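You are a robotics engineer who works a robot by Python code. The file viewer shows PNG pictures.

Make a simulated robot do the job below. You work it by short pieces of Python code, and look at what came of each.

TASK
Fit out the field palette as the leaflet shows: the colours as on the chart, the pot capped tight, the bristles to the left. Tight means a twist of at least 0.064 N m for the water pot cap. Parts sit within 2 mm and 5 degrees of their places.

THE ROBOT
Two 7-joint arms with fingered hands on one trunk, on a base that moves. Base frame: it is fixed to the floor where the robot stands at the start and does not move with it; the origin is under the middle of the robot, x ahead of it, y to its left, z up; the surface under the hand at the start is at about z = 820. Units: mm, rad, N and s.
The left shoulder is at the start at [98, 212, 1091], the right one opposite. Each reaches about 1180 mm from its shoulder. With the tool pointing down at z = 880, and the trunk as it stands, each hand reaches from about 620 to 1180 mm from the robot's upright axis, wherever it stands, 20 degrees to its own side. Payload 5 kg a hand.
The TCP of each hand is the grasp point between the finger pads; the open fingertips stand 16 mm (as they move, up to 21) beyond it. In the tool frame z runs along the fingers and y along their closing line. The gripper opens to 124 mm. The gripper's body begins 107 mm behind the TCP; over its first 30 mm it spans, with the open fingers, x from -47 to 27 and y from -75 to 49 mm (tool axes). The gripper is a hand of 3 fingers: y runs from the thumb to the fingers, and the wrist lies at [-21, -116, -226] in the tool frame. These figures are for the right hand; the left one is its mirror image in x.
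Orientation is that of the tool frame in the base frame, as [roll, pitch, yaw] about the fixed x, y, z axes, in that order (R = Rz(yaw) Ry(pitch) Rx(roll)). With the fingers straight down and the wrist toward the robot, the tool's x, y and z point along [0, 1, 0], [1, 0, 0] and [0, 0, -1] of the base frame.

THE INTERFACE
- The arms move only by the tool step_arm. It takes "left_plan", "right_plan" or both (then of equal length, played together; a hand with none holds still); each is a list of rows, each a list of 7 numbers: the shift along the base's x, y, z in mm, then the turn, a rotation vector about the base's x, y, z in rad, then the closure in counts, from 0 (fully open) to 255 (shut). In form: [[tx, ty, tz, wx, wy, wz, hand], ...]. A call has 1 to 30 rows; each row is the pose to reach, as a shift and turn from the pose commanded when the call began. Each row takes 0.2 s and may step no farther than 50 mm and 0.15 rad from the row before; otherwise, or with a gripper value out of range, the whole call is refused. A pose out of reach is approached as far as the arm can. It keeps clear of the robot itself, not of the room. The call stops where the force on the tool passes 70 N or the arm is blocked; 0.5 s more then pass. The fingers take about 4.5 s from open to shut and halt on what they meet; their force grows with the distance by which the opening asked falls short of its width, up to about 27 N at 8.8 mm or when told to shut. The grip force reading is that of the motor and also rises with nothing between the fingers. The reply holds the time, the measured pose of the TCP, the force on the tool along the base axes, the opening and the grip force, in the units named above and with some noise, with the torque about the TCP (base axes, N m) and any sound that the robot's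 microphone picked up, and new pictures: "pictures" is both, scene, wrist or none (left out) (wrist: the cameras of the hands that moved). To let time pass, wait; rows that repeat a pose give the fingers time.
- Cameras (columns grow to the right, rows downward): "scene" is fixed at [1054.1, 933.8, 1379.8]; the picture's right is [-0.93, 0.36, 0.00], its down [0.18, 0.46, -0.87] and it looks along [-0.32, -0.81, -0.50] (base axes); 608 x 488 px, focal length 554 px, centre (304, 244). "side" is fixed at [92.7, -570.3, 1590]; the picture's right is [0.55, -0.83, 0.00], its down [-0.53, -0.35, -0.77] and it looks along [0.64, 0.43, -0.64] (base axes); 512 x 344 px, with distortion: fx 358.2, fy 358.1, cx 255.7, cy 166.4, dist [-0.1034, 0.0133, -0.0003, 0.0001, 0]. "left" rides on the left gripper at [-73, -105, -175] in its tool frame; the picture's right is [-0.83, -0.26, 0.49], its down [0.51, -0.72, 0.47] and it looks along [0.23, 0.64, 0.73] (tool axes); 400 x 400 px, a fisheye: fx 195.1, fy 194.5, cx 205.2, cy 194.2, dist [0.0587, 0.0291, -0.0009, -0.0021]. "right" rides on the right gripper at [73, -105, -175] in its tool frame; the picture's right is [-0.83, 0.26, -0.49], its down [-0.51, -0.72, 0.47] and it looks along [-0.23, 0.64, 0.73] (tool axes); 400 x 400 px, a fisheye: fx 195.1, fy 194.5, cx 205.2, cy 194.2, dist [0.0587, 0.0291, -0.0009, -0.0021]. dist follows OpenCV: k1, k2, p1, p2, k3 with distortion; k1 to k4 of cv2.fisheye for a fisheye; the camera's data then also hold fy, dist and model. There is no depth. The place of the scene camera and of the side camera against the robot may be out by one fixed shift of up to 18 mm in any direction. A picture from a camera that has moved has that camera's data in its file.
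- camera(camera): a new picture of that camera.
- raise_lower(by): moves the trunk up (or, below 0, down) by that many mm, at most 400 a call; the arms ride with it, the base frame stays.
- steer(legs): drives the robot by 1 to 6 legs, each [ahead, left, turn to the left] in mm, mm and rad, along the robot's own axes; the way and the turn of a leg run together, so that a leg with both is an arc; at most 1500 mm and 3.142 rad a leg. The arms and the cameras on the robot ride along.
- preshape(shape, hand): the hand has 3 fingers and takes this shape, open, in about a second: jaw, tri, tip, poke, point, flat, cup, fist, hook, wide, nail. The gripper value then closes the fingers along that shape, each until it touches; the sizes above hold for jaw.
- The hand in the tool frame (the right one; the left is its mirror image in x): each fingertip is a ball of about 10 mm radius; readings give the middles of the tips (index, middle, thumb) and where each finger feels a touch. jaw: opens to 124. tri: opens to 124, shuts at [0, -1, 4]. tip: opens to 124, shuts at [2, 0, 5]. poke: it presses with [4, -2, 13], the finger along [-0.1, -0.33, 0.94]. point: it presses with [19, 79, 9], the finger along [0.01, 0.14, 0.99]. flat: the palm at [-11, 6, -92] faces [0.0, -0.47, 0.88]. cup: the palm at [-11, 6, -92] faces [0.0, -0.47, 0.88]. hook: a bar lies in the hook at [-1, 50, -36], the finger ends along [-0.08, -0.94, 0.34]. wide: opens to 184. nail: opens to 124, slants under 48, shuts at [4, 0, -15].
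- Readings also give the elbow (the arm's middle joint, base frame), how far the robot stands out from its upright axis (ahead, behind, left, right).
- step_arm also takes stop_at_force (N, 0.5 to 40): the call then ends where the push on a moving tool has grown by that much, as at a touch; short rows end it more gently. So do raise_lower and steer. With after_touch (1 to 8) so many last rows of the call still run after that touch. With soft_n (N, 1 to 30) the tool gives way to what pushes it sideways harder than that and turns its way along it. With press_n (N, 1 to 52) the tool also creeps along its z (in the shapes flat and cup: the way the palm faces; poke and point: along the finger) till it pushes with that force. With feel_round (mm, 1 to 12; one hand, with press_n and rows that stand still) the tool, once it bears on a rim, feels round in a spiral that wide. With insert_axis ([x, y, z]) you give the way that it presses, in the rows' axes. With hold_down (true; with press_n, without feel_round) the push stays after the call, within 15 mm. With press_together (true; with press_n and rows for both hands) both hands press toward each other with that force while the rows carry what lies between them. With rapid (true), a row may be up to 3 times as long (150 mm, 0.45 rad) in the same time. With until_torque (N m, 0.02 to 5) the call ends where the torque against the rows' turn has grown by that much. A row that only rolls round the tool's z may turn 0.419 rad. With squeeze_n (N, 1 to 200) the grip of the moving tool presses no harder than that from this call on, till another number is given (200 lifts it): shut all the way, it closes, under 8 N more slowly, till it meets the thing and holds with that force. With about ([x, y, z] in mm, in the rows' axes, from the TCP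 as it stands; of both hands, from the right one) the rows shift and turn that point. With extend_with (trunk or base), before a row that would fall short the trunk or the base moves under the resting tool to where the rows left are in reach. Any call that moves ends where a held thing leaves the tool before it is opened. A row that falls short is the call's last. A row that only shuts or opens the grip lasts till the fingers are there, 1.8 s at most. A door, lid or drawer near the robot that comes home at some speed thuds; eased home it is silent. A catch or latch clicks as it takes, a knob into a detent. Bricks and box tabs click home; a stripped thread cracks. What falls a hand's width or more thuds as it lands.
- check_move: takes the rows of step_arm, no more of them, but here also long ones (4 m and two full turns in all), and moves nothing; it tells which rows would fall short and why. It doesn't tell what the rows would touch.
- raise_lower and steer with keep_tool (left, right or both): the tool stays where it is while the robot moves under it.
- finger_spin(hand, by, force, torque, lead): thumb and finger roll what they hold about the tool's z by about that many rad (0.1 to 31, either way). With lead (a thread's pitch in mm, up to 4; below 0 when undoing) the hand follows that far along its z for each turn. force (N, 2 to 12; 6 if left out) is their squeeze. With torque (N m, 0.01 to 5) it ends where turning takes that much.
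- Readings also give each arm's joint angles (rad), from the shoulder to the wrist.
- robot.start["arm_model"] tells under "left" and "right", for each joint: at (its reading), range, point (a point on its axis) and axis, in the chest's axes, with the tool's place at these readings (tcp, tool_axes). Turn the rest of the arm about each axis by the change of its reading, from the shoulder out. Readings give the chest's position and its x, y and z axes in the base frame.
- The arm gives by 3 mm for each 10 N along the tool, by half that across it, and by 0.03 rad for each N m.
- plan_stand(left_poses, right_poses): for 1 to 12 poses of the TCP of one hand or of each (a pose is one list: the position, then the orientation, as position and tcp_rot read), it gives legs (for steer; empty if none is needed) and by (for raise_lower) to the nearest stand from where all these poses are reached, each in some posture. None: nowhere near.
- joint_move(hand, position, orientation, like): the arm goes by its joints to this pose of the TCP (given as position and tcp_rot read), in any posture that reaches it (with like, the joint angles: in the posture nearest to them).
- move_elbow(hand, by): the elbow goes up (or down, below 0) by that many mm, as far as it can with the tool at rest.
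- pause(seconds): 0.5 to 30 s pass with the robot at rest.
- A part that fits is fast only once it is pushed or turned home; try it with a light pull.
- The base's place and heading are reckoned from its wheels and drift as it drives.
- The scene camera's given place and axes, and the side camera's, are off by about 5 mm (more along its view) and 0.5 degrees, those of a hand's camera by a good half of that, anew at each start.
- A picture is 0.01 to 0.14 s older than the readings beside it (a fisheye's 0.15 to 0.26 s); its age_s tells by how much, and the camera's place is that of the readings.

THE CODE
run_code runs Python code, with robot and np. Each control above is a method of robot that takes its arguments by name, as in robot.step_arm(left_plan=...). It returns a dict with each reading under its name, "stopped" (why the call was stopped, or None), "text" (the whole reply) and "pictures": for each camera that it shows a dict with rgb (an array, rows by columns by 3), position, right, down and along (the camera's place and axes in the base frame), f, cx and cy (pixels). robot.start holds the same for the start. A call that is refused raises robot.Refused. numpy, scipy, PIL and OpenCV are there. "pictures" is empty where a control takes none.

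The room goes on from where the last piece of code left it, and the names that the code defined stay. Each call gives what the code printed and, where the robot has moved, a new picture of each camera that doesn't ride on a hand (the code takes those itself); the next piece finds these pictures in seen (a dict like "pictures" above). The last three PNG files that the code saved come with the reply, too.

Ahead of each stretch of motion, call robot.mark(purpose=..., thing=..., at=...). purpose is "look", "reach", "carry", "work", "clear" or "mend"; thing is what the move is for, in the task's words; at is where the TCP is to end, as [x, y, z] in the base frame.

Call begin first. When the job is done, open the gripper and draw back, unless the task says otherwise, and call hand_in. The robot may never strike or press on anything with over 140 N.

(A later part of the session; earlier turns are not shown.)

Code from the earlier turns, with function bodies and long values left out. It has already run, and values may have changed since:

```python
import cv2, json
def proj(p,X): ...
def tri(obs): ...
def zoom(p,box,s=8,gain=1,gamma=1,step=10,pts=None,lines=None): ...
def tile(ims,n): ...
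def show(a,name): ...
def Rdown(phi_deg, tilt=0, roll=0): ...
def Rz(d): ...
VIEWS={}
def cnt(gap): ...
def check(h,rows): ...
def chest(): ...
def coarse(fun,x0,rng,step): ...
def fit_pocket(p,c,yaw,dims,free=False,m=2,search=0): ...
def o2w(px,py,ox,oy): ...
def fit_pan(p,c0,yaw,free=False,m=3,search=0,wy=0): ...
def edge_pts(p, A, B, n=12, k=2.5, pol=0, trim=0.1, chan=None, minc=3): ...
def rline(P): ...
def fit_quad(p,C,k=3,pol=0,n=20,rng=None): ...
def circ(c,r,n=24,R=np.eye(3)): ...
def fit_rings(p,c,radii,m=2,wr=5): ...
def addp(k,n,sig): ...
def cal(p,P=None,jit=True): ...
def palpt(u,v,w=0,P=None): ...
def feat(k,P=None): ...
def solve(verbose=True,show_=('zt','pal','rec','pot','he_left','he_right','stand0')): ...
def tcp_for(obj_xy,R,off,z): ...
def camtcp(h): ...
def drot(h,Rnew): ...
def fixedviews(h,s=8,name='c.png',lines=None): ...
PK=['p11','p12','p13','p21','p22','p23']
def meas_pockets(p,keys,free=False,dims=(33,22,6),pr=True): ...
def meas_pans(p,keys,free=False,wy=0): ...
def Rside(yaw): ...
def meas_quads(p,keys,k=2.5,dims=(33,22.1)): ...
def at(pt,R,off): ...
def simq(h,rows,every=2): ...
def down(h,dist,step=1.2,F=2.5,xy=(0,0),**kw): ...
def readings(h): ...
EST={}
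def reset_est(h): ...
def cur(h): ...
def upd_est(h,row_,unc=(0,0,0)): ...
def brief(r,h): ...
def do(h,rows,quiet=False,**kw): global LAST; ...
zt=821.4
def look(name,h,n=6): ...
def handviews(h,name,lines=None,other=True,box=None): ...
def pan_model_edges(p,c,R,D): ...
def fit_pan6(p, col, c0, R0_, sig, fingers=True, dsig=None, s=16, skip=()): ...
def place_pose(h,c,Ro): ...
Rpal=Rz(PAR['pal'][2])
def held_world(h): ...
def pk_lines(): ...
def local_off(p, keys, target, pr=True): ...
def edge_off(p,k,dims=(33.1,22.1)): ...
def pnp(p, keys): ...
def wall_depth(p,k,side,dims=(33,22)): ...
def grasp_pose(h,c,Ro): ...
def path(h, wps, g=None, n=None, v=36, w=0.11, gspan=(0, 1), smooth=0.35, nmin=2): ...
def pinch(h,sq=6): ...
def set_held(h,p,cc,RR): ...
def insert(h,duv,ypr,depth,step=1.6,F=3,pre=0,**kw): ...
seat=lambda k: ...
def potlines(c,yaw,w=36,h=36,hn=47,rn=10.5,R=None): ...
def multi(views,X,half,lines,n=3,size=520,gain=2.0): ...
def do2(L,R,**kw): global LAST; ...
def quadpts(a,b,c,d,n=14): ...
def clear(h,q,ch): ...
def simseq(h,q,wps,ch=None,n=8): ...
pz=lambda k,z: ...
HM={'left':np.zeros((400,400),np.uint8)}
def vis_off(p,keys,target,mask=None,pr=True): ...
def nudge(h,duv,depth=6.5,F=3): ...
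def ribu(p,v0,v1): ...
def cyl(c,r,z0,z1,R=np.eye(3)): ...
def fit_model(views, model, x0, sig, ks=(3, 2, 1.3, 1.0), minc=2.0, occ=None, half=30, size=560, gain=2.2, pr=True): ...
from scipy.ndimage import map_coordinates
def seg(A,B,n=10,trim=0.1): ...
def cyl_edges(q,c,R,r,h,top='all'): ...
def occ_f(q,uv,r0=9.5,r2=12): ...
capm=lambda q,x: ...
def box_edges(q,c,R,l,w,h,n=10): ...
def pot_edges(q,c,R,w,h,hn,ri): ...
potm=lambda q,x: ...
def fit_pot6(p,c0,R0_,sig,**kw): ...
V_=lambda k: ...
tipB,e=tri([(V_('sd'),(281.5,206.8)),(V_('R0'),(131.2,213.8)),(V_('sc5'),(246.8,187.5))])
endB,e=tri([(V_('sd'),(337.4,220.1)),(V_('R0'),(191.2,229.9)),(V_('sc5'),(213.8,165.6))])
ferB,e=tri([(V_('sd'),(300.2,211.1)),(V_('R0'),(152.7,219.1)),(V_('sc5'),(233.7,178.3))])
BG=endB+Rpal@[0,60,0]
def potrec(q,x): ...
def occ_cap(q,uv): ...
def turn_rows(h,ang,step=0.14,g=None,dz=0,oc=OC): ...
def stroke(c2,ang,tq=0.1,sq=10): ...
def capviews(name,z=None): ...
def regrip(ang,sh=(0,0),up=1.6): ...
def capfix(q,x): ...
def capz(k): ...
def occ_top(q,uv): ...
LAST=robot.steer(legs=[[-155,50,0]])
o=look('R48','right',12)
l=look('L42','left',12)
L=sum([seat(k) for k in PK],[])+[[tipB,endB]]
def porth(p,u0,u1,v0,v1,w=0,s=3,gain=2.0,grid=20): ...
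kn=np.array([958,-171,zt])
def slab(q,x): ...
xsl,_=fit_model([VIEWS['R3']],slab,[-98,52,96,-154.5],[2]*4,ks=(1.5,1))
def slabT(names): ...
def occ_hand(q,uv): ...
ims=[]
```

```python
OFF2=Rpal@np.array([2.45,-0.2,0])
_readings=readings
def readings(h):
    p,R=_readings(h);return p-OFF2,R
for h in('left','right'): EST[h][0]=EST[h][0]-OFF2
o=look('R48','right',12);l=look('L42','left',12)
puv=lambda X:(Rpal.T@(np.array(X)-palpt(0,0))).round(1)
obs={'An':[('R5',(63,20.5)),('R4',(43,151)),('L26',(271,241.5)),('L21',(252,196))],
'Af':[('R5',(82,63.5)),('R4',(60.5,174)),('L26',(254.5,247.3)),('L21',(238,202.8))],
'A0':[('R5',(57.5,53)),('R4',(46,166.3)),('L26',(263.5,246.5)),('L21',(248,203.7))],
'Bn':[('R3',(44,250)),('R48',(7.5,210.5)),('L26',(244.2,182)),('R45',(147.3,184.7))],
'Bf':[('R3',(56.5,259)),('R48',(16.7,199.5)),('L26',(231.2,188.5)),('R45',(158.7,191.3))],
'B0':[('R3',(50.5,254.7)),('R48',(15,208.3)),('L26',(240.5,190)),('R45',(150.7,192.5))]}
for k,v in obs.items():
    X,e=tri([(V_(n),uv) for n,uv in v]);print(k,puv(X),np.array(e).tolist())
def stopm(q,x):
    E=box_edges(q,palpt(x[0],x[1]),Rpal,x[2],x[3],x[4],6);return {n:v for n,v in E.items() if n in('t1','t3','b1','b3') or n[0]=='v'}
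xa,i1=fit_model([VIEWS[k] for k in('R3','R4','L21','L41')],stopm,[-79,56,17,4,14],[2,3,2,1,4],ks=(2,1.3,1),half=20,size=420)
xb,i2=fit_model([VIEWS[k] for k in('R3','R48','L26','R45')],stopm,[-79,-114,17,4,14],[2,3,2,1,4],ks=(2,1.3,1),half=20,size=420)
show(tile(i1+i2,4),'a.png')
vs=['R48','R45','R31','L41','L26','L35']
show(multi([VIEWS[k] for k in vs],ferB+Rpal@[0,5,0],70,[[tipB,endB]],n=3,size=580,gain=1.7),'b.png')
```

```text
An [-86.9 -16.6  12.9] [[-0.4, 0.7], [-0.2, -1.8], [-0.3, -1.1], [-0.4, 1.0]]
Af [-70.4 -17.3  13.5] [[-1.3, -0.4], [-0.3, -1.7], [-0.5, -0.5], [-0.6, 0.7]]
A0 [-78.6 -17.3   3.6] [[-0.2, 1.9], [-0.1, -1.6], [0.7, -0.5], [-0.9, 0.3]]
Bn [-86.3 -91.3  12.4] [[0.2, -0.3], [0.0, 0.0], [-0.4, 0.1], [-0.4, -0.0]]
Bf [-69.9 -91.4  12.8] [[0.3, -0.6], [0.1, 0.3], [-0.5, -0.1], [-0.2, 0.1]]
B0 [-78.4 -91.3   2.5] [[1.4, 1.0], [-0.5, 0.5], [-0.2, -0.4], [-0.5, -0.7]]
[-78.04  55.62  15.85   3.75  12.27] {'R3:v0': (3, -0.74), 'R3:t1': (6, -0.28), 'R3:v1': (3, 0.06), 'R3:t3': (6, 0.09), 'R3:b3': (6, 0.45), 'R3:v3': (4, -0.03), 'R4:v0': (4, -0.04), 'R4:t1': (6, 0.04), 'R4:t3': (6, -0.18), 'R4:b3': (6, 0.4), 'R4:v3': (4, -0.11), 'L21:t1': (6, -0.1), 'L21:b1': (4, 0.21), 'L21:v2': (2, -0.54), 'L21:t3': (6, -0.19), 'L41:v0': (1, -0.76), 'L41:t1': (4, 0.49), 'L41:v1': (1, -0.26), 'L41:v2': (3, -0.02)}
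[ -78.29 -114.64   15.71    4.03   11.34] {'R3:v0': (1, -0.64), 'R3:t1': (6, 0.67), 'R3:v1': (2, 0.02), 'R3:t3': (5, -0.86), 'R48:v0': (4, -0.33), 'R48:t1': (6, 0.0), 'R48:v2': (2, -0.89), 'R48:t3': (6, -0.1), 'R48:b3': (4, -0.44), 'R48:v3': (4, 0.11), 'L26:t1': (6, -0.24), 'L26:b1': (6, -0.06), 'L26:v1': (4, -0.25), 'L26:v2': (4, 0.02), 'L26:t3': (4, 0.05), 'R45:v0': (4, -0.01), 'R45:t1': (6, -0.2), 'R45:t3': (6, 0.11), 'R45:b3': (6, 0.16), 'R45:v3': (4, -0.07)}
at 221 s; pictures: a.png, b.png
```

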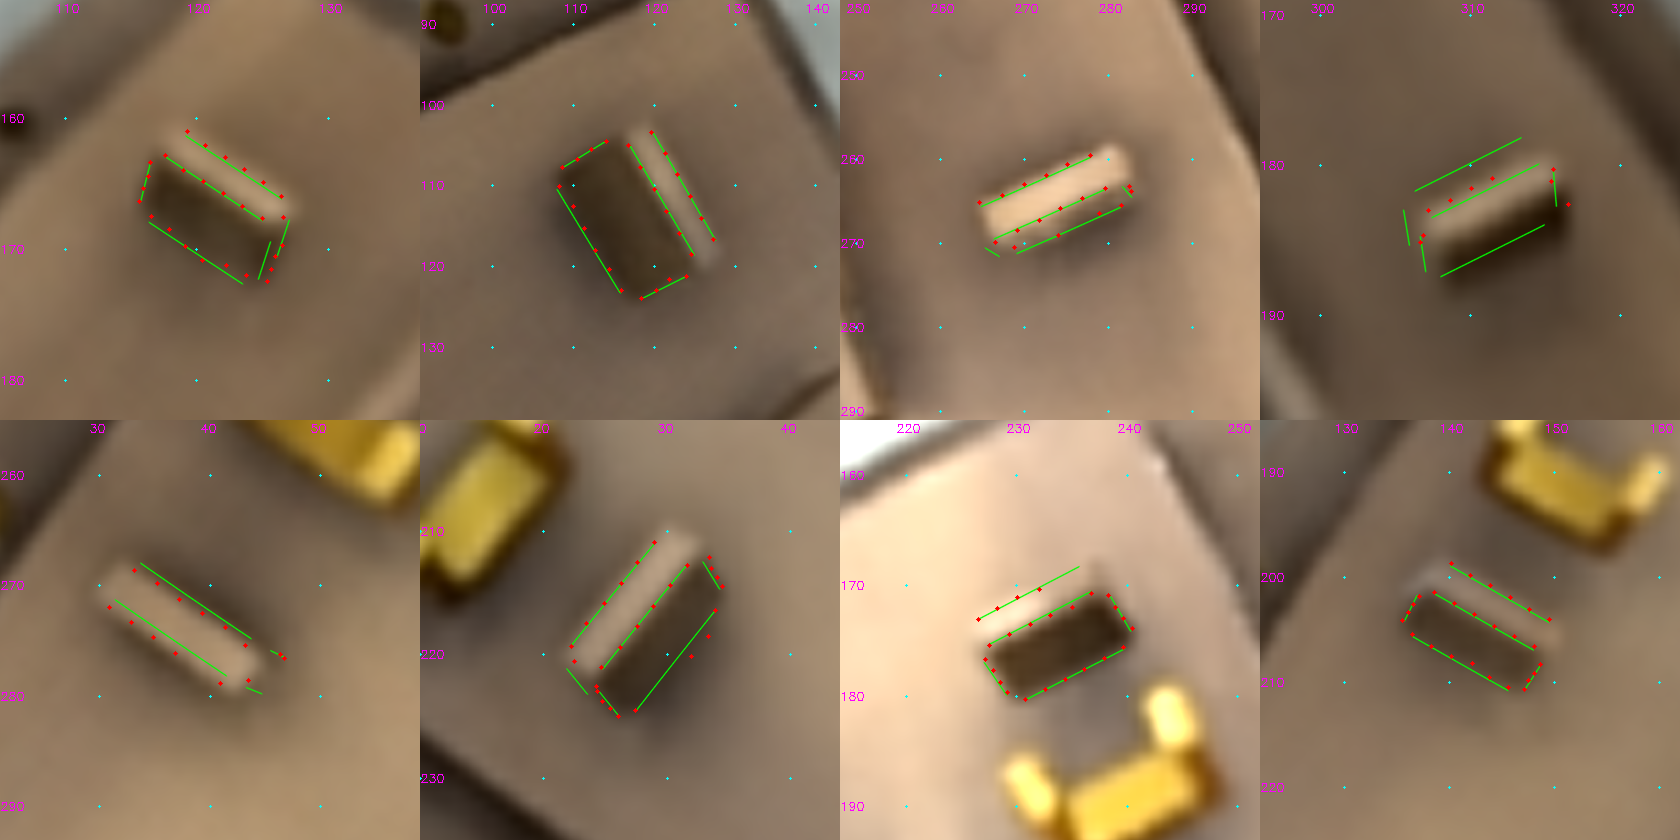

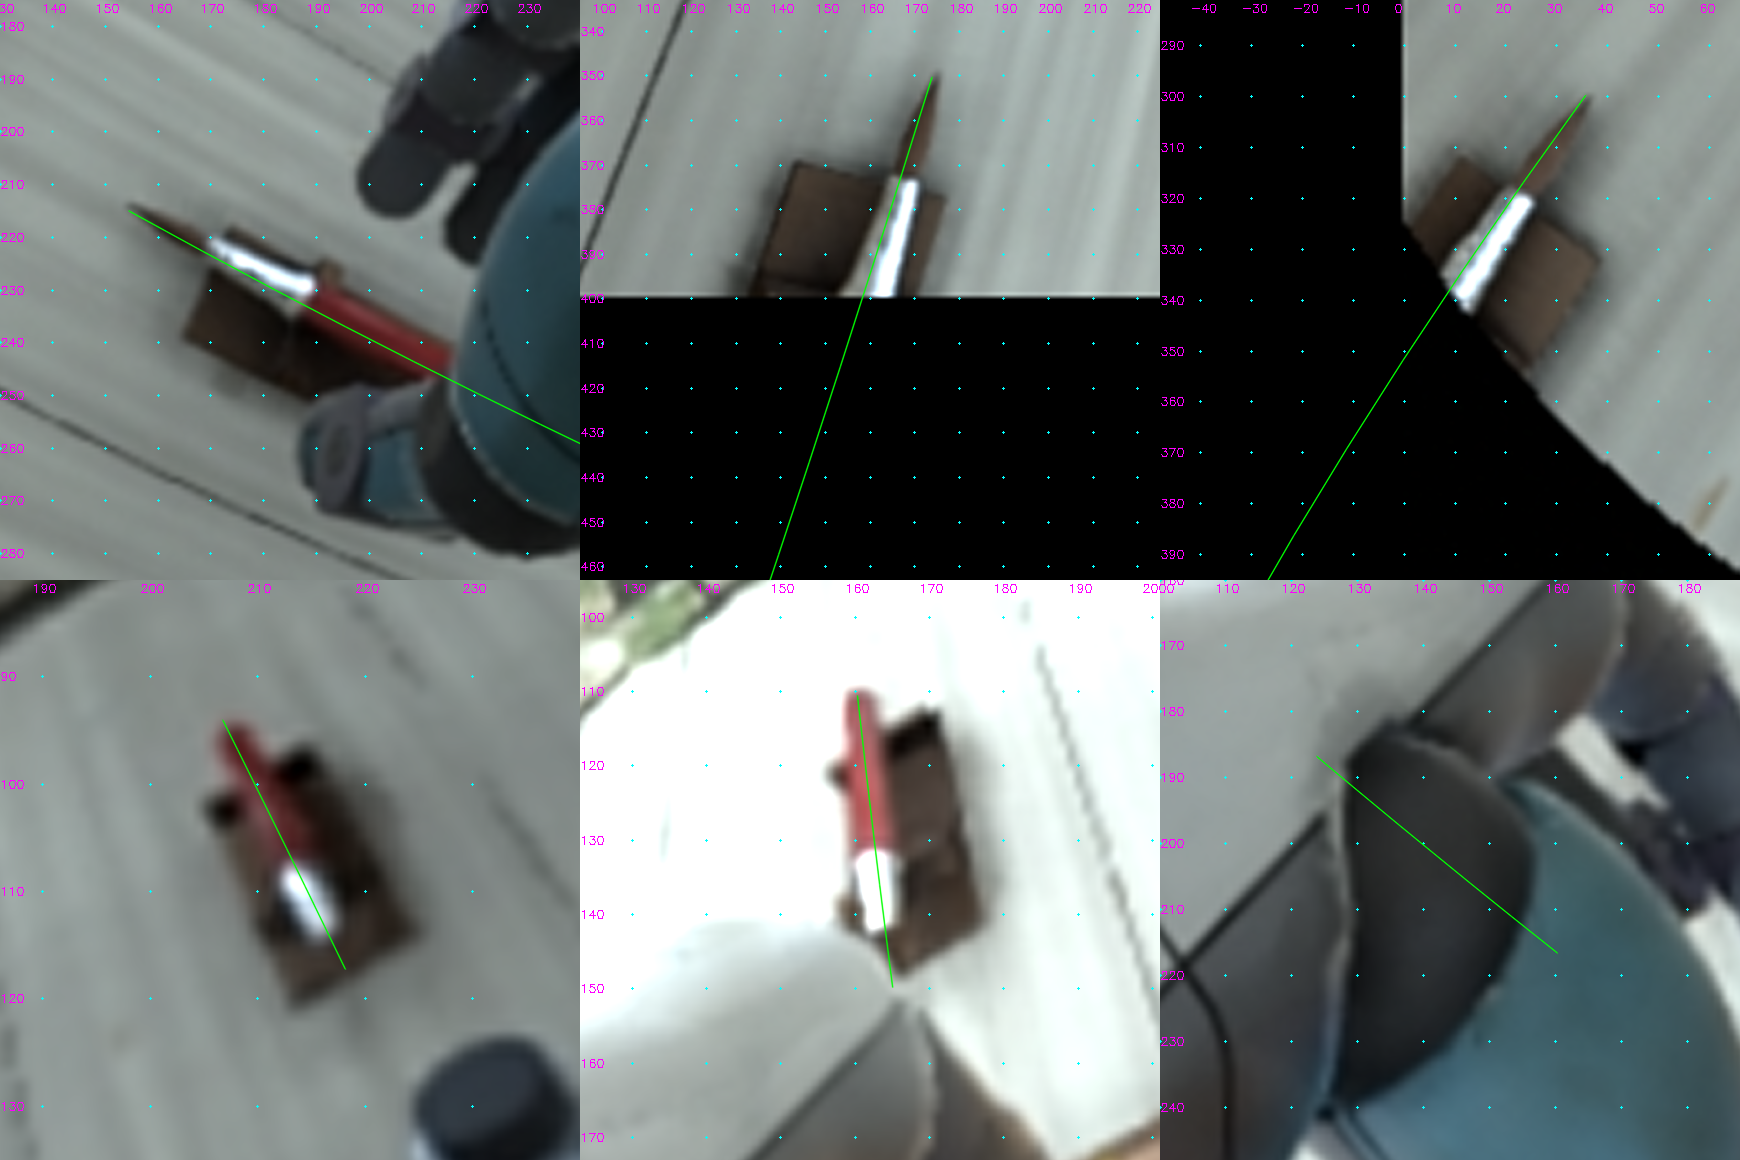

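```python
def brush_edges(q,F,a,D,parts='hfbe'):
    # F: point on the axis where the handle meets the ferrule, a: axis toward the bristles
    Lh,r,Lf,rf,Lt=D;d=q['position']-F;n=np.cross(a,d);n/=np.linalg.norm(n);m=np.cross(n,a);E={}
    for s,nm in((1,'+'),(-1,'-')):
        if 'h' in parts: E['h'+nm]=(seg(F+s*r*n,F-Lh*a+s*r*n,24,0.07),0)
        if 'b' in parts: E['b'+nm]=(seg(F+Lf*a+s*(rf-0.5)*n,F+(Lf+Lt)*a+s*0.5*n,8,0.15),0)
    arc=lambda c,rr,sg=1:c+rr*(np.outer(np.sin(np.linspace(-0.9,0.9,6)),n)+sg*np.outer(np.cos(np.linspace(-0.9,0.9,6)),m))
    if 'f' in parts: E['f0']=(arc(F,r),0);E['f1']=(arc(F+Lf*a,rf),0)
    if 'e' in parts: E['e']=(arc(F-Lh*a,r,1 if (q['position']-(F-Lh*a))@a>0 else -1),0)
    return E
axis=lambda ps,th:Rz(ps)@np.array([0,np.cos(np.radians(th)),np.sin(np.radians(th))])
def occ_any(q,uv): return occ_hand(q,uv) if q['name'] in('R48','R45','R31') else np.zeros(len(uv),bool)
def bm(q,x): return brush_edges(q,np.array(x[:3]),axis(x[3],x[4]),x[5:],{'R48':'hfb','R45':'fb','R31':'fb','L26':'hf','sc5':'he'}.get(q['name'],'hfbe'))
def occ_b(q,uv):
    o=(uv.min(1)<3)|(uv.max(1)>396)
    if q['name']=='R48': o|=uv[:,0]>213
    if q['name']=='R31': o|=uv[:,1]>332
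    return o
xb_,ims=fit_model([VIEWS[k] for k in('R48','R45','R31','sd9','R0','sc5')],bm,[758.5,-292.6,841.5,14.6,0,106.4,5.7,30,3.8,27],[3,3,3,1,1,3,1,3,1,3],ks=(2,1.3,1),half=85,size=580,occ=occ_b,gain=1.7)
show(tile(ims,3),'a.png')
# ends in the side view and R0 by profiles along the axis
F_=xb_[:3];a_=axis(*xb_[3:5]);im=np.full((520,1500,3),255,np.uint8)
for k,col in(('sd9',(255,0,0)),('R0',(0,150,0)),('R48',(0,0,255)),('R45',(0,0,0)),('R31',(200,0,200))):
    q=V_(k);s=np.arange(-120,70,0.25);uv=proj(q,F_+np.outer(s,a_));pr=map_coordinates(q['rgb'][...,1],[uv[:,1],uv[:,0]],order=3)
    cv2.polylines(im,[np.c_[(s+120)*7.5,500-pr*2].astype(np.int32)],False,col,1,cv2.LINE_AA)
for u in range(-120,70,5): cv2.putText(im,str(u),(int((u+120)*7.5),515),0,0.35,(0,0,0));cv2.line(im,(int((u+120)*7.5),0),(int((u+120)*7.5),500),(225,225,225))
show(im,'b.png')
```

```text
[ 758.74 -290.44  841.55   14.75   -0.78  106.73    6.85   30.14    0.37   28.94] {'R48:h+': (9, -0.48), 'R48:b+': (8, -0.01), 'R48:h-': (9, 0.06), 'R48:b-': (7, -0.12), 'R48:f0': (6, 0.13), 'R48:f1': (6, 0.17), 'R45:b+': (7, -0.09), 'R45:b-': (7, -0.05), 'R45:f1': (6, 0.01), 'R31:b+': (6, 0.11), 'R31:b-': (7, -0.24), 'R31:f1': (6, -0.79), 'sd9:h+': (4, -0.68), 'sd9:b+': (8, 0.01), 'sd9:h-': (24, 0.37), 'sd9:b-': (8, -0.04), 'sd9:f0': (6, -0.46), 'sd9:f1': (6, 0.26), 'sd9:e': (6, -0.32), 'R0:h+': (19, 0.08), 'R0:b+': (8, 0.22), 'R0:h-': (23, -0.11), 'R0:b-': (8, 0.09), 'R0:f0': (6, 0.04), 'R0:f1': (1, -1.22), 'R0:e': (5, 0.26), 'sc5:h+': (22, 0.39), 'sc5:h-': (22, -0.19), 'sc5:e': (2, 0.32)}
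at 221 s; pictures: a.png, b.png
```

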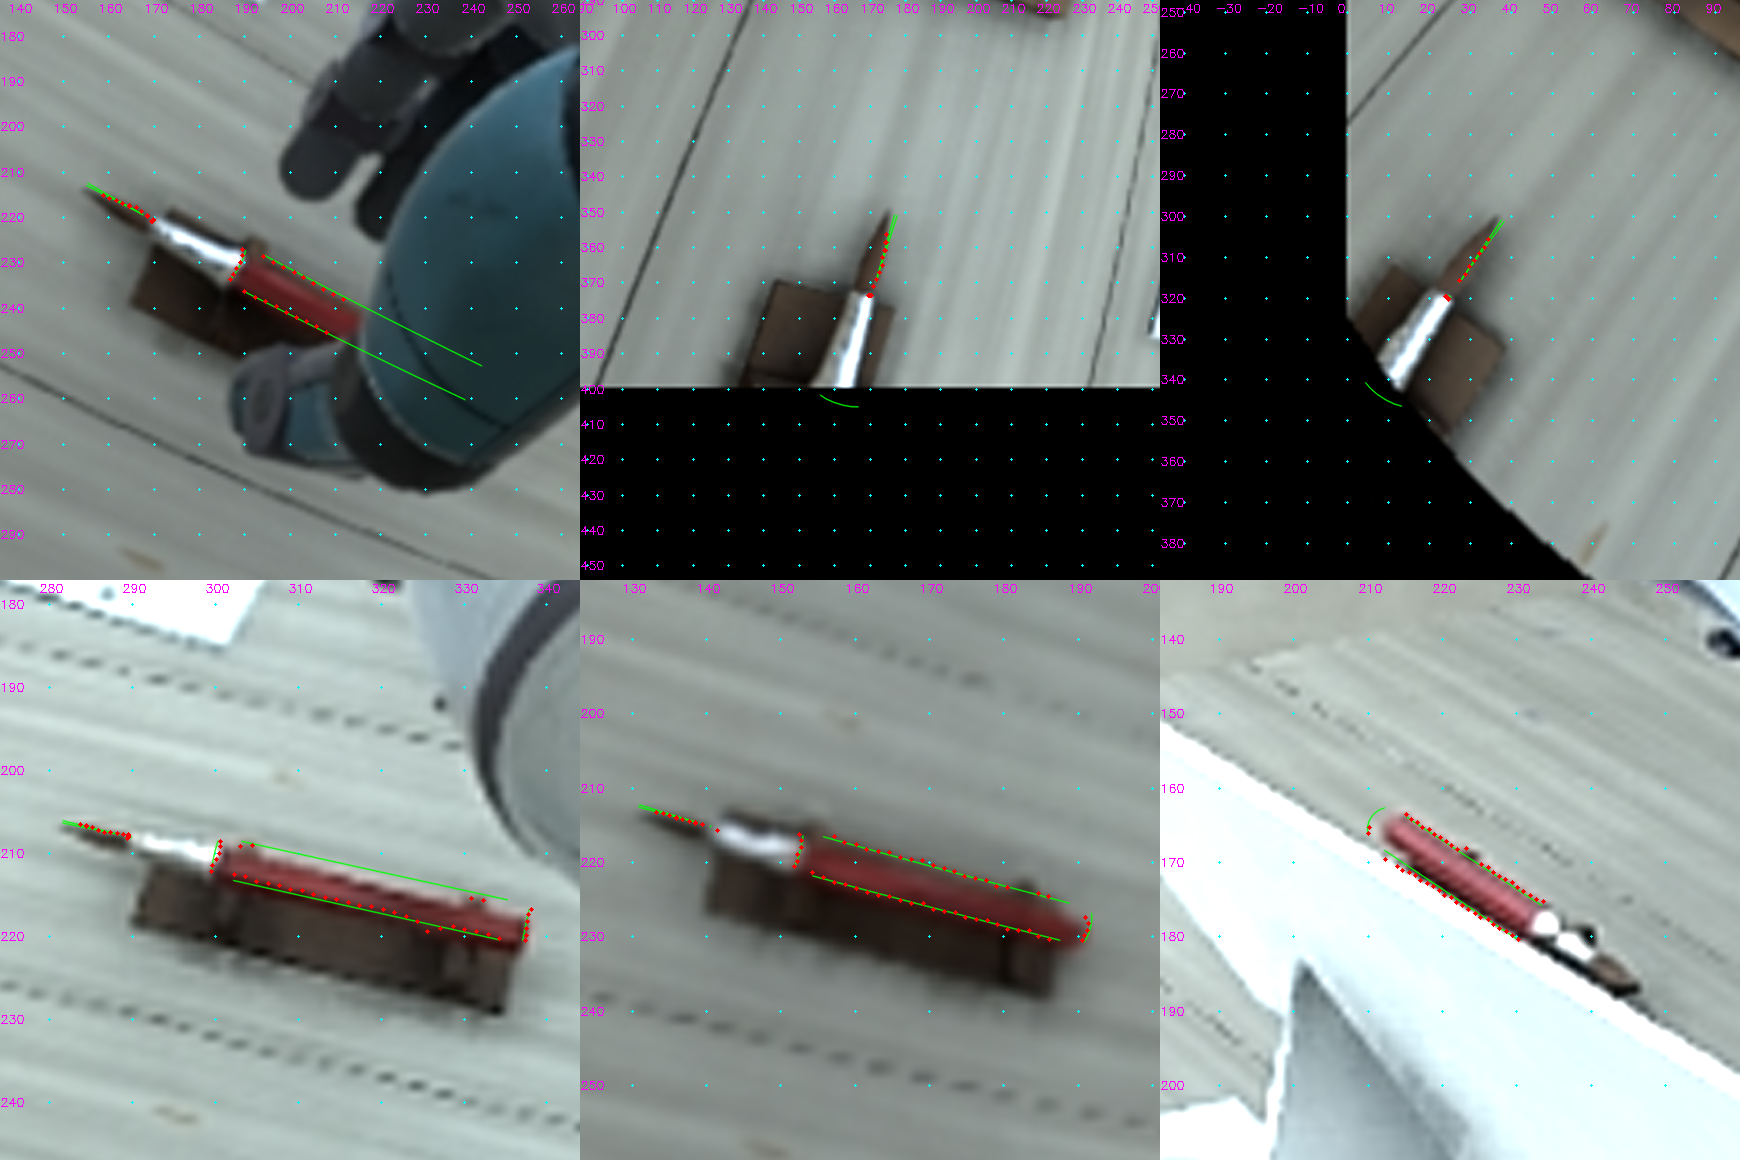

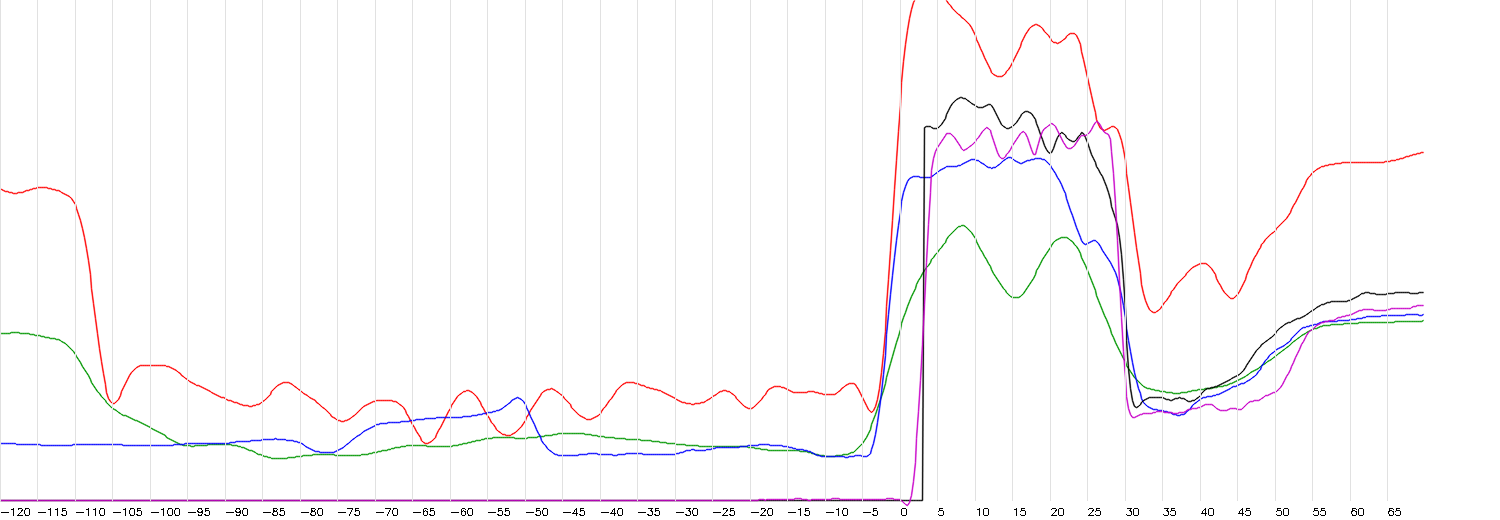

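```python
def brush_edges2(q,F,a,D,parts='hfbe'):
    E=brush_edges(q,F,a,D,parts)
    if 'b' in parts:
        for nm,ot in(('b+','b-'),('b-','b+')):
            uv=proj(q,E[nm][0]);t=uv[-1]-uv[0];out=uv[0]-proj(q,E[ot][0][0]);E[nm]=(E[nm][0],float(np.sign(out@[-t[1],t[0]])))
    return E
def bm(q,x): return brush_edges2(q,np.array(x[:3]),axis(x[3],x[4]),x[5:],{'R48':'hfb','R45':'fb','R31':'fb','L26':'hf','sc5':'h'}.get(q['name'],'hfbe'))
xb_,ims=fit_model([VIEWS[k] for k in('R48','R45','R31','sd9','R0','sc5')],bm,[757.3,-291.8,841.0,14.6,0,106.0,5.7,31,3.7,26],[2,2,2,1,0.3,3,0.2,3,0.2,1],ks=(1.5,1.2,1),half=85,size=580,occ=occ_b,gain=1.7)
show(tile(ims,3),'a.png')
F_=xb_[:3];a_=axis(*xb_[3:5]);im=np.full((520,1500,3),255,np.uint8)
for k,col in(('sd9',(255,0,0)),('R0',(0,150,0)),('R48',(0,0,255)),('R45',(0,0,0)),('R31',(200,0,200))):
    q=V_(k);s=np.arange(-120,70,0.25);uv=proj(q,F_+np.outer(s,a_));pr=map_coordinates(q['rgb'][...,1],[uv[:,1],uv[:,0]],order=3)
    cv2.polylines(im,[np.c_[(s+120)*7.5,500-pr*2].astype(np.int32)],False,col,1,cv2.LINE_AA)
for u in range(-120,70,5): cv2.putText(im,str(u),(int((u+120)*7.5),515),0,0.35,(0,0,0));cv2.line(im,(int((u+120)*7.5),0),(int((u+120)*7.5),500),(225,225,225))
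show(im,'b.png')
q=V_('R48');show(zoom(q,(30,40,120,110),14,2.0,step=0),'c.png')
```

```text
[ 757.82 -290.82  840.67   16.5    -0.36  107.23    6.4    30.72    4.21   27.7 ] {'R48:h+': (9, 0.47), 'R48:b+': (8, -0.04), 'R48:h-': (10, 0.23), 'R48:b-': (8, 0.05), 'R48:f0': (6, 0.11), 'R48:f1': (6, 0.24), 'R45:b+': (7, 0.02), 'R45:b-': (7, 0.29), 'R45:f1': (5, 0.09), 'R31:b+': (7, -0.31), 'R31:b-': (8, 0.03), 'R31:f1': (6, -0.66), 'sd9:h+': (9, -0.71), 'sd9:b+': (8, -0.04), 'sd9:h-': (22, 0.38), 'sd9:b-': (8, 0.2), 'sd9:f0': (6, -0.24), 'sd9:f1': (6, -0.16), 'sd9:e': (6, -0.09), 'R0:h+': (21, 0.28), 'R0:b+': (8, 0.05), 'R0:h-': (24, -0.32), 'R0:b-': (8, 0.4), 'R0:f0': (6, 0.01), 'R0:f1': (3, 0.09), 'R0:e': (4, 0.09), 'sc5:h+': (24, 0.08), 'sc5:h-': (14, -0.71)}
at 221 s; pictures: a.png, b.png, c.png
```

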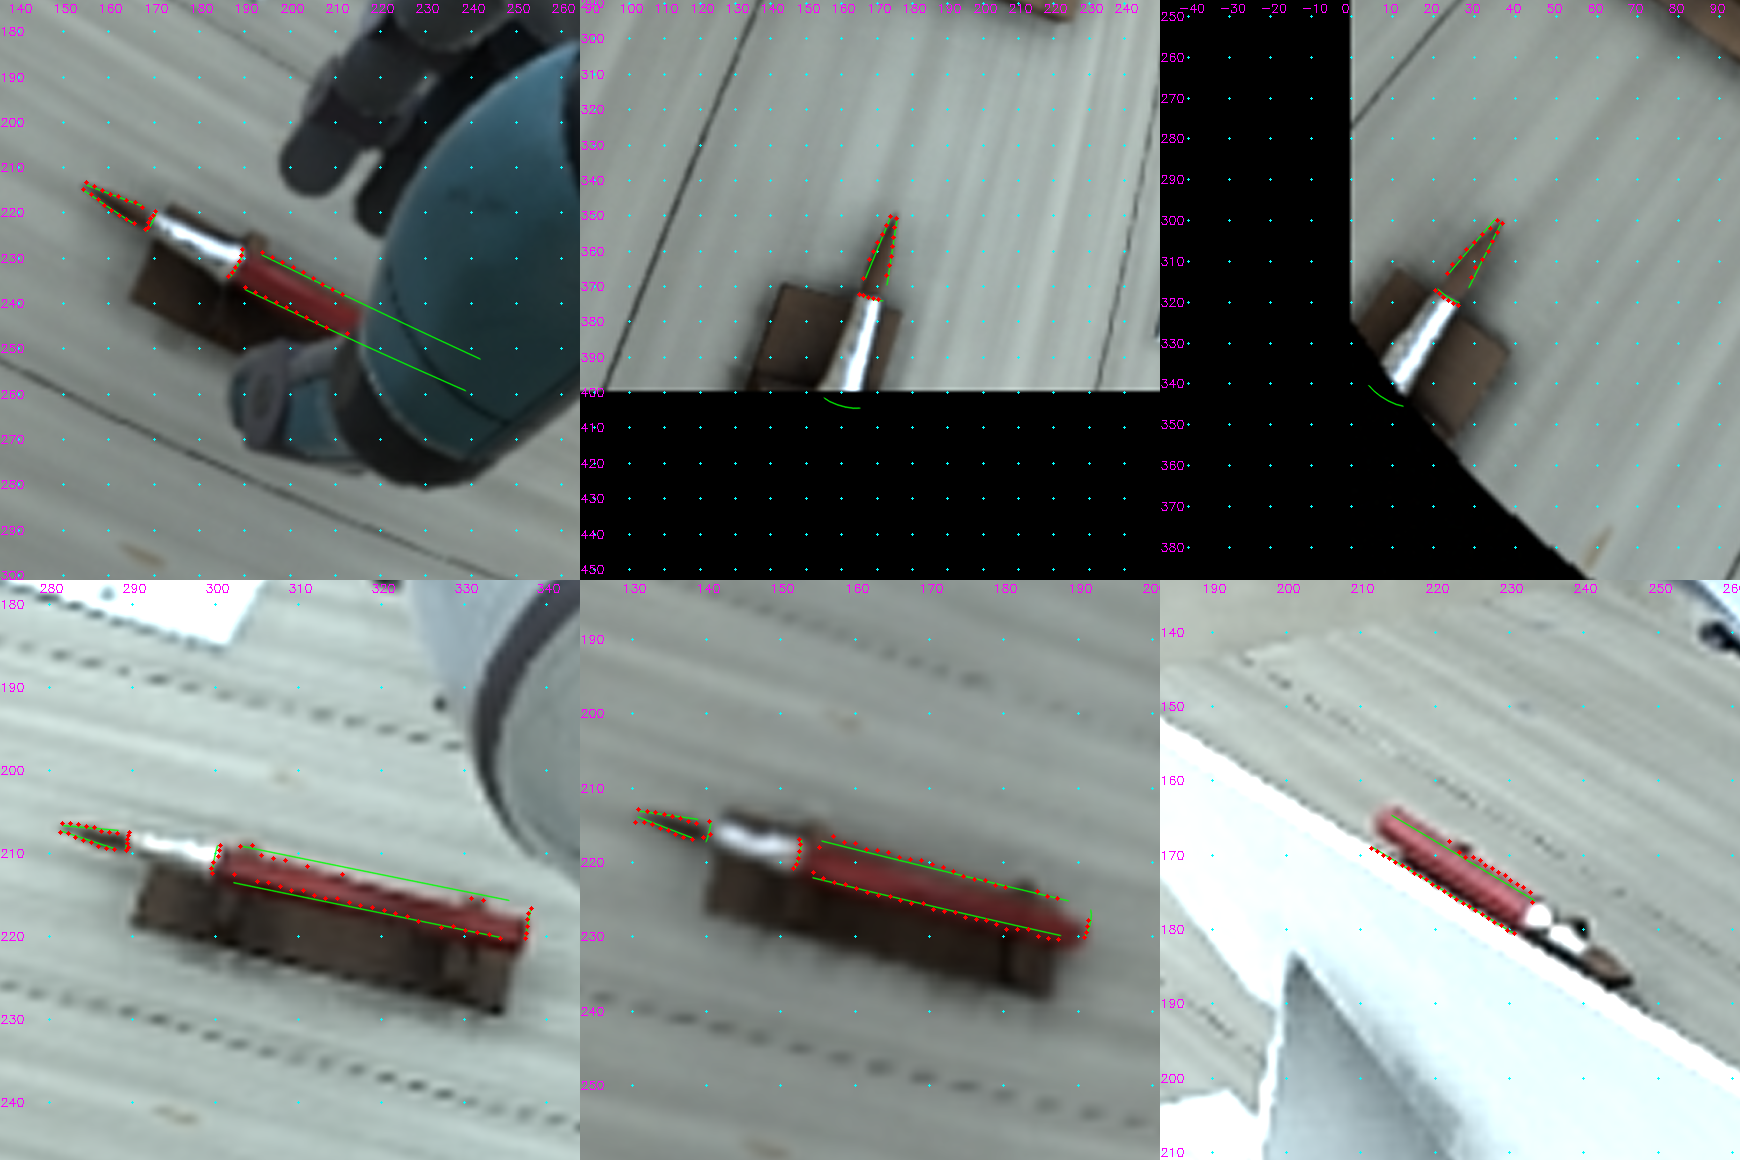

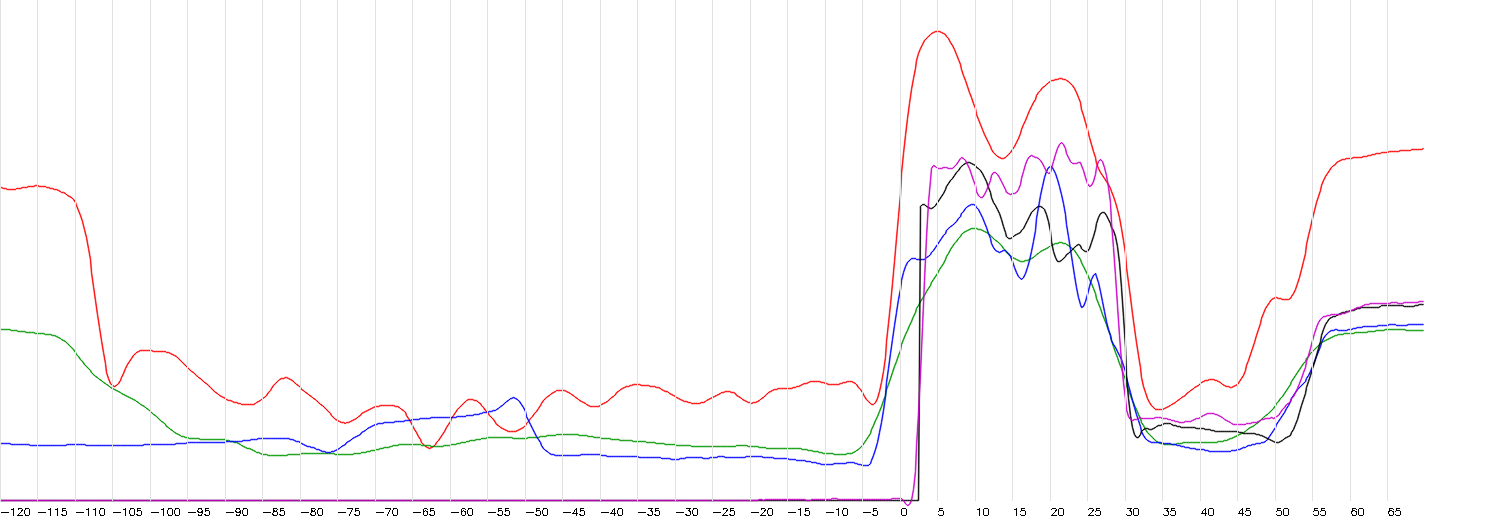

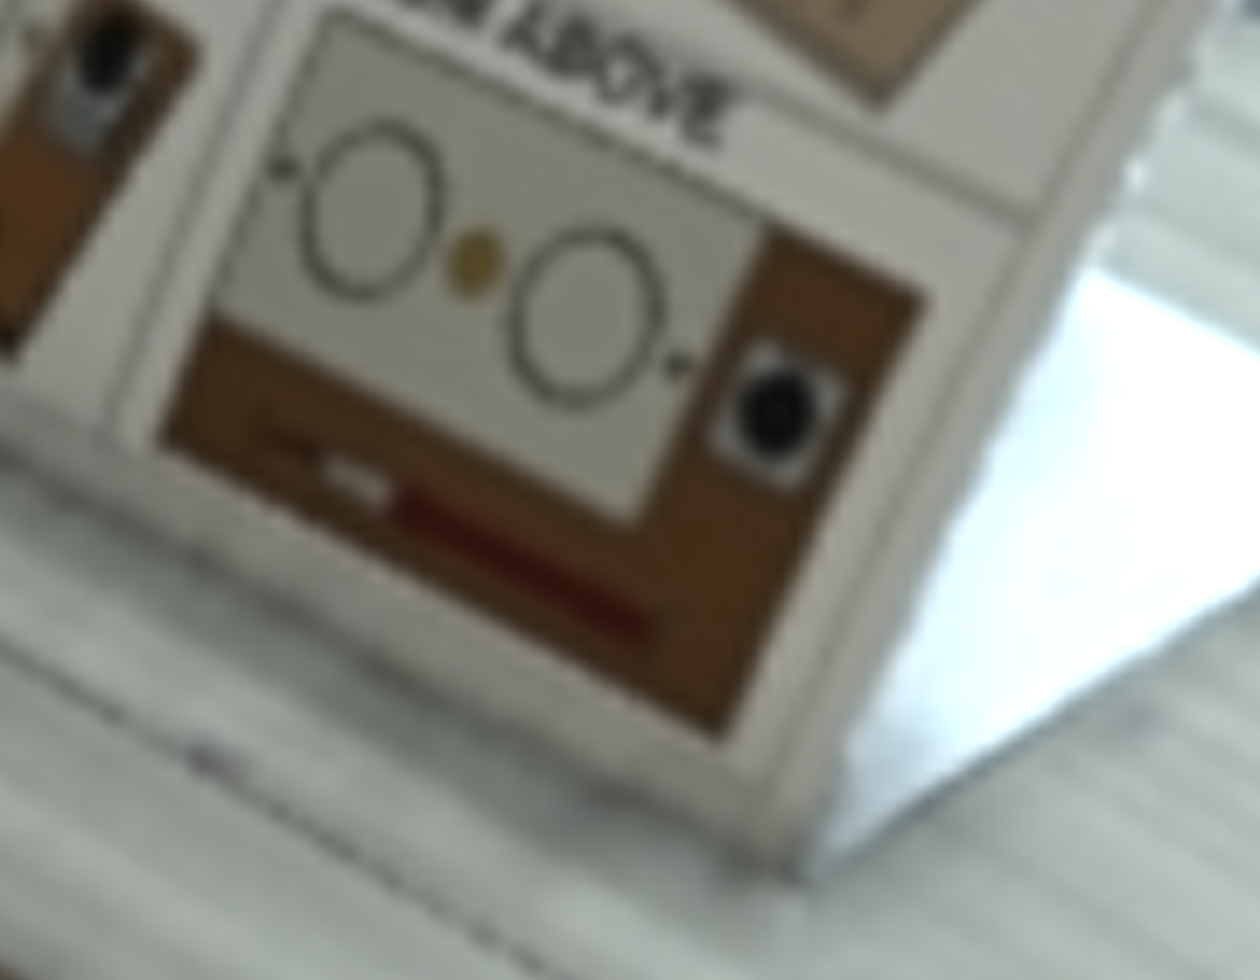

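```python
FB=np.array([757.6,-290.9,840.8]);BD=[108,5.8,30.3,3.8,27.5]
Rb_=Rdown(15.5,2);print(Rb_[:,1])
gbr=at(FB,Rb_,[44,-0.7,6])
robot.mark(purpose='reach',thing='brush',at=[float(v) for v in gbr[0]])
rows=path('right',[(gbr[0]+[-3,3,40],gbr[1],22),(gbr[0]+[0,0,10],gbr[1],12)],g=cnt(28),smooth=0.7)
r=do('right',rows)
o=look('R49','right',12)
def fit_brush(p,F,ps,th,sig,x1=213,**kw):
    x,im=fit_model([p],lambda q,x:brush_edges2(q,np.array(x[:3]),axis(x[3],x[4]),BD,'hfb'),[*F,ps,th],sig,ks=(1.6,1.2,1),half=85,size=1000,gain=1.9,occ=lambda q,uv:(uv[:,0]>x1)|occ_f(q,uv,8,9.5),**kw);return x,im[0]
xb2,im=fit_brush(o,FB,15.5,0,[3,3,0.05,2,0.05]);show(im,'a.png')
fixedviews('right',9,lines=[[FB+55*axis(15.5,0),FB-108*axis(15.5,0)]])
```

```text
[ 0.96304344  0.26707558 -0.0348995 ]
right t 222.9 stop: None pos [772.1, -332.8, 856.7] phi 15.76 z [-0.032 -0.011 -0.999] F [-0.1, 0.5, -0.4] T [0.0, 0.01, 0.0] gap 27.3 gf 0.1
   tips [[7.7, 22.4, 4.2], [-15.7, 23.4, 5.4], [-0.3, -23.2, 3.9]] q [1.656, 1.59, -1.047, 1.82, 1.363, -0.974, 0.374] elbow [286.0, -595.5, 1095.2] chest [9.3, 39.3, 1101.0]
    {"right joints allow a turn about the tool's z of": [1.571, -3.142]}
   EST [ 769.86 -333.08  856.71] phi 15.64 [-0.033 -0.01  -0.999] cam [ 771.8 -332.6  856.6] fk [ 773.  -334.   855.1]
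   innov [-0.7  -0.04 -0.12]
[ 757.72 -290.28  840.8    16.7    -0.  ] {'R49:h+': (8, 0.38), 'R49:b+': (8, -0.08), 'R49:h-': (10, -0.22), 'R49:b-': (7, 0.62), 'R49:f0': (6, -0.02), 'R49:f1': (6, -0.02)}
at 223 s; pictures: scene, side, a.png, c.png
```

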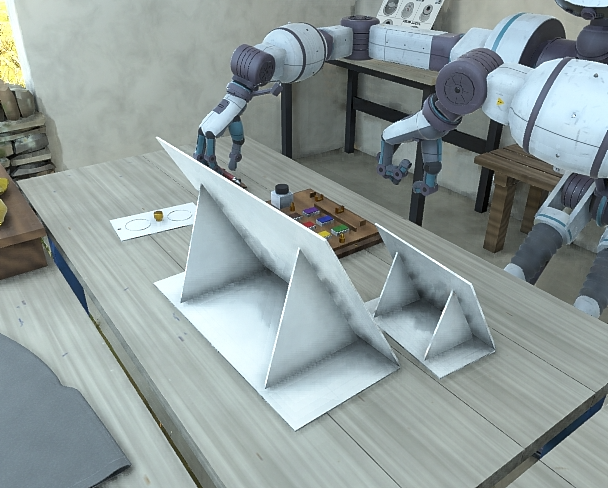

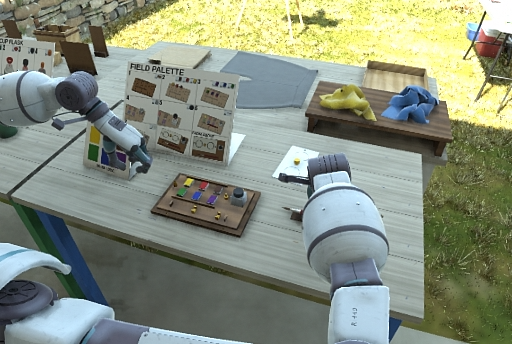

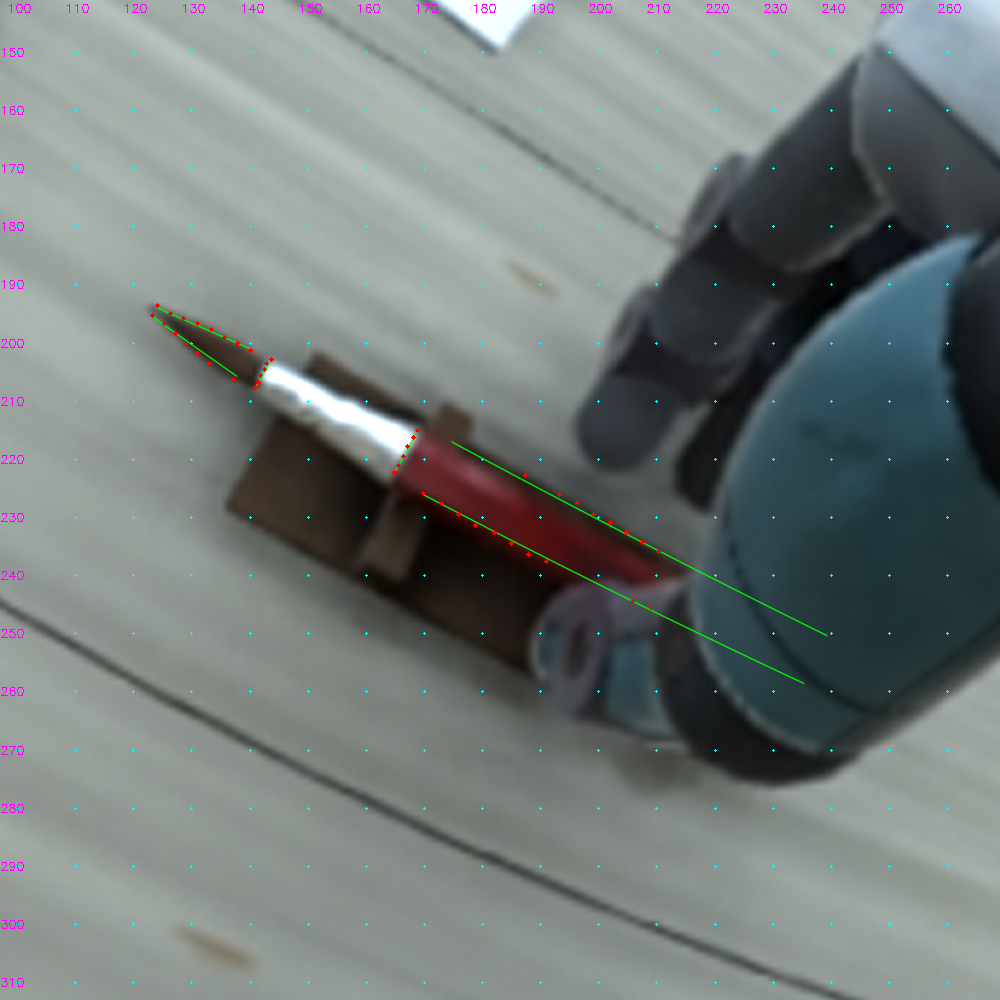

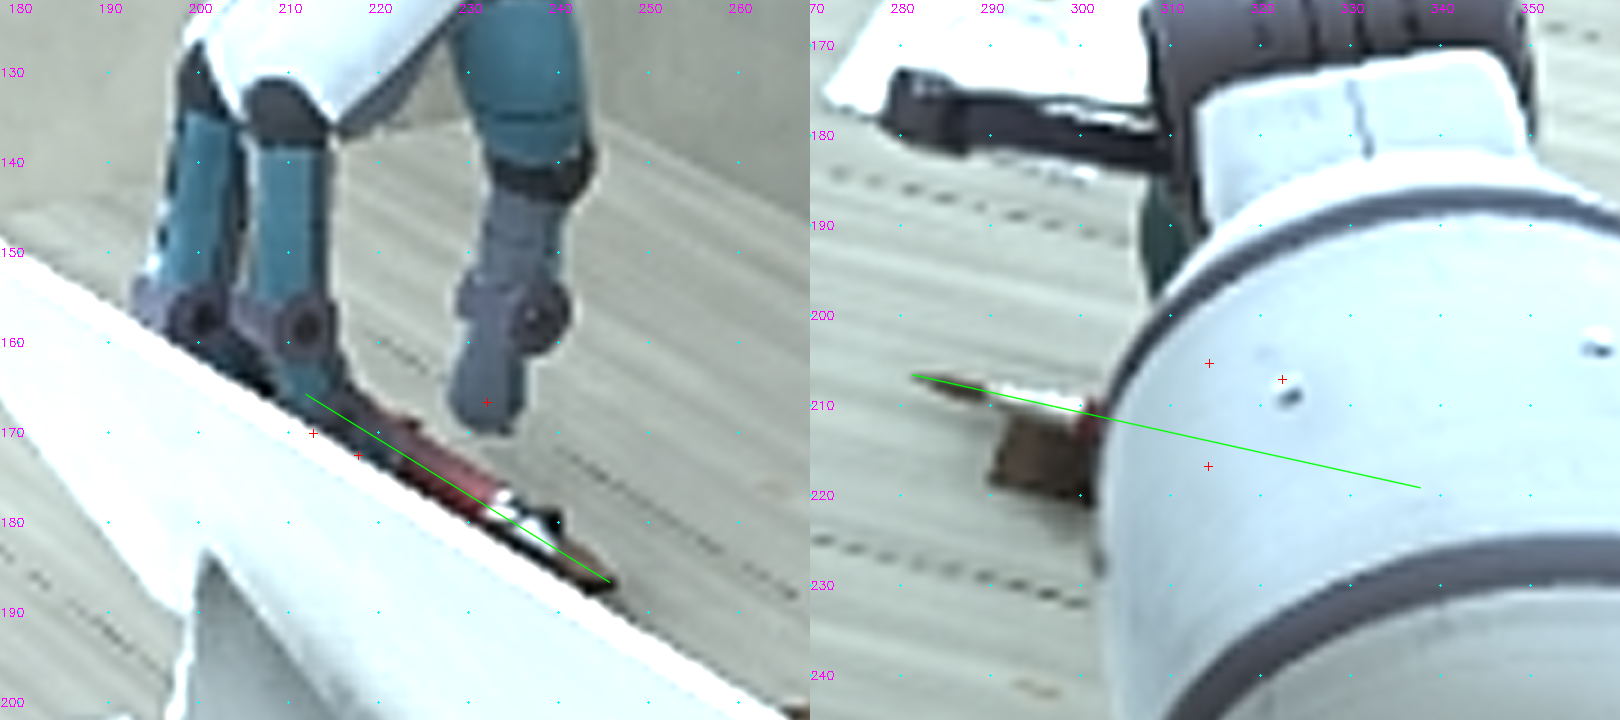

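```python
FB=xb2[:3].copy();gbr=at(FB,Rdown(16.2,2),[44,-0.9,5.6])
rows=path('right',[(gbr[0],gbr[1],5)],g=cnt(21))
r=do('right',rows,stop_at_force=4)
if not r['stopped']:
    r=do('right',[[0,0,0,0,0,0,255]]*2,squeeze_n=9)
    o=look('R50','right',12)
    xb3,im=fit_brush(o,FB,16.5,0,[3,3,0.3,3,0.3],x1=196);show(im,'a.png')
    print(o['Rt'].T@(xb3[:3]-o['tcp']),o['Rt'].T@axis(*xb3[3:]))
    fixedviews('right',9,lines=[[xb3[:3]+55*axis(*xb3[3:]),xb3[:3]-108*axis(*xb3[3:])]])
```

```text
right t 224.2 stop: None pos [772.7, -331.8, 847.4] phi 16.16 z [-0.034 -0.012 -0.999] F [-0.3, 0.0, 0.1] T [0.0, 0.0, 0.02] gap 24.7 gf 7.3
   tips [[8.1, 18.0, 4.2], [-15.4, 21.6, 3.6], [0.0, -19.4, 2.3]] q [1.644, 1.587, -1.054, 1.819, 1.36, -0.953, 0.367] elbow [285.3, -595.0, 1094.3] chest [9.3, 39.2, 1101.0]
    {"right joints allow a turn about the tool's z of": [2.618, -3.142]}
   EST [ 770.89 -332.21  846.72] phi 16.21 [-0.033 -0.011 -0.999] cam [ 773.3 -331.7  847.3] fk [ 773.3 -331.8  845.7]
   innov [-0.43  0.06  0.98]
right t 226.0 stop: None pos [772.8, -331.7, 848.9] phi 16.28 z [-0.028 -0.012 -1.   ] F [-0.8, 1.7, 5.1] T [-0.01, -0.01, 0.01] gap 7.0 gf 4.9
   tips [[9.3, 11.8, 5.1], [-15.1, 12.3, 3.8], [0.2, -11.7, 2.8]] q [1.646, 1.587, -1.052, 1.819, 1.361, -0.955, 0.368] elbow [287.3, -594.2, 1096.8] chest [8.8, 39.5, 1101.0]
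    {'left_mean force': [0.01, -0.06, -0.08], 'right_mean force': [-0.16, 0.13, 1.69], 'right_touch': [[9.5, 5.5, 9.1], [-16.2, 4.9, 8.5], [-0.4, -5.1, 7.9]], "right joints allow a turn about the tool's z of": [2.618, -3.142]}
   EST [ 770.73 -332.15  847.45] phi 16.23 [-0.032 -0.011 -0.999] cam [ 772.6 -331.4  849.9] fk [ 773.8 -331.5  847.8]
   innov [-0.59  0.22  2.68]
[ 757.76 -289.82  840.84   19.27    0.  ] {'R50:h+': (4, -0.16), 'R50:b+': (8, -0.06), 'R50:h-': (7, 0.05), 'R50:b-': (5, 0.29), 'R50:f0': (6, -0.06), 'R50:f1': (6, 0.08)}
[44.2757552  -0.40720998  6.55756616] [ 0.99859197 -0.05304766  0.00013716]
at 226 s; pictures: scene, side, a.png, c.png
```

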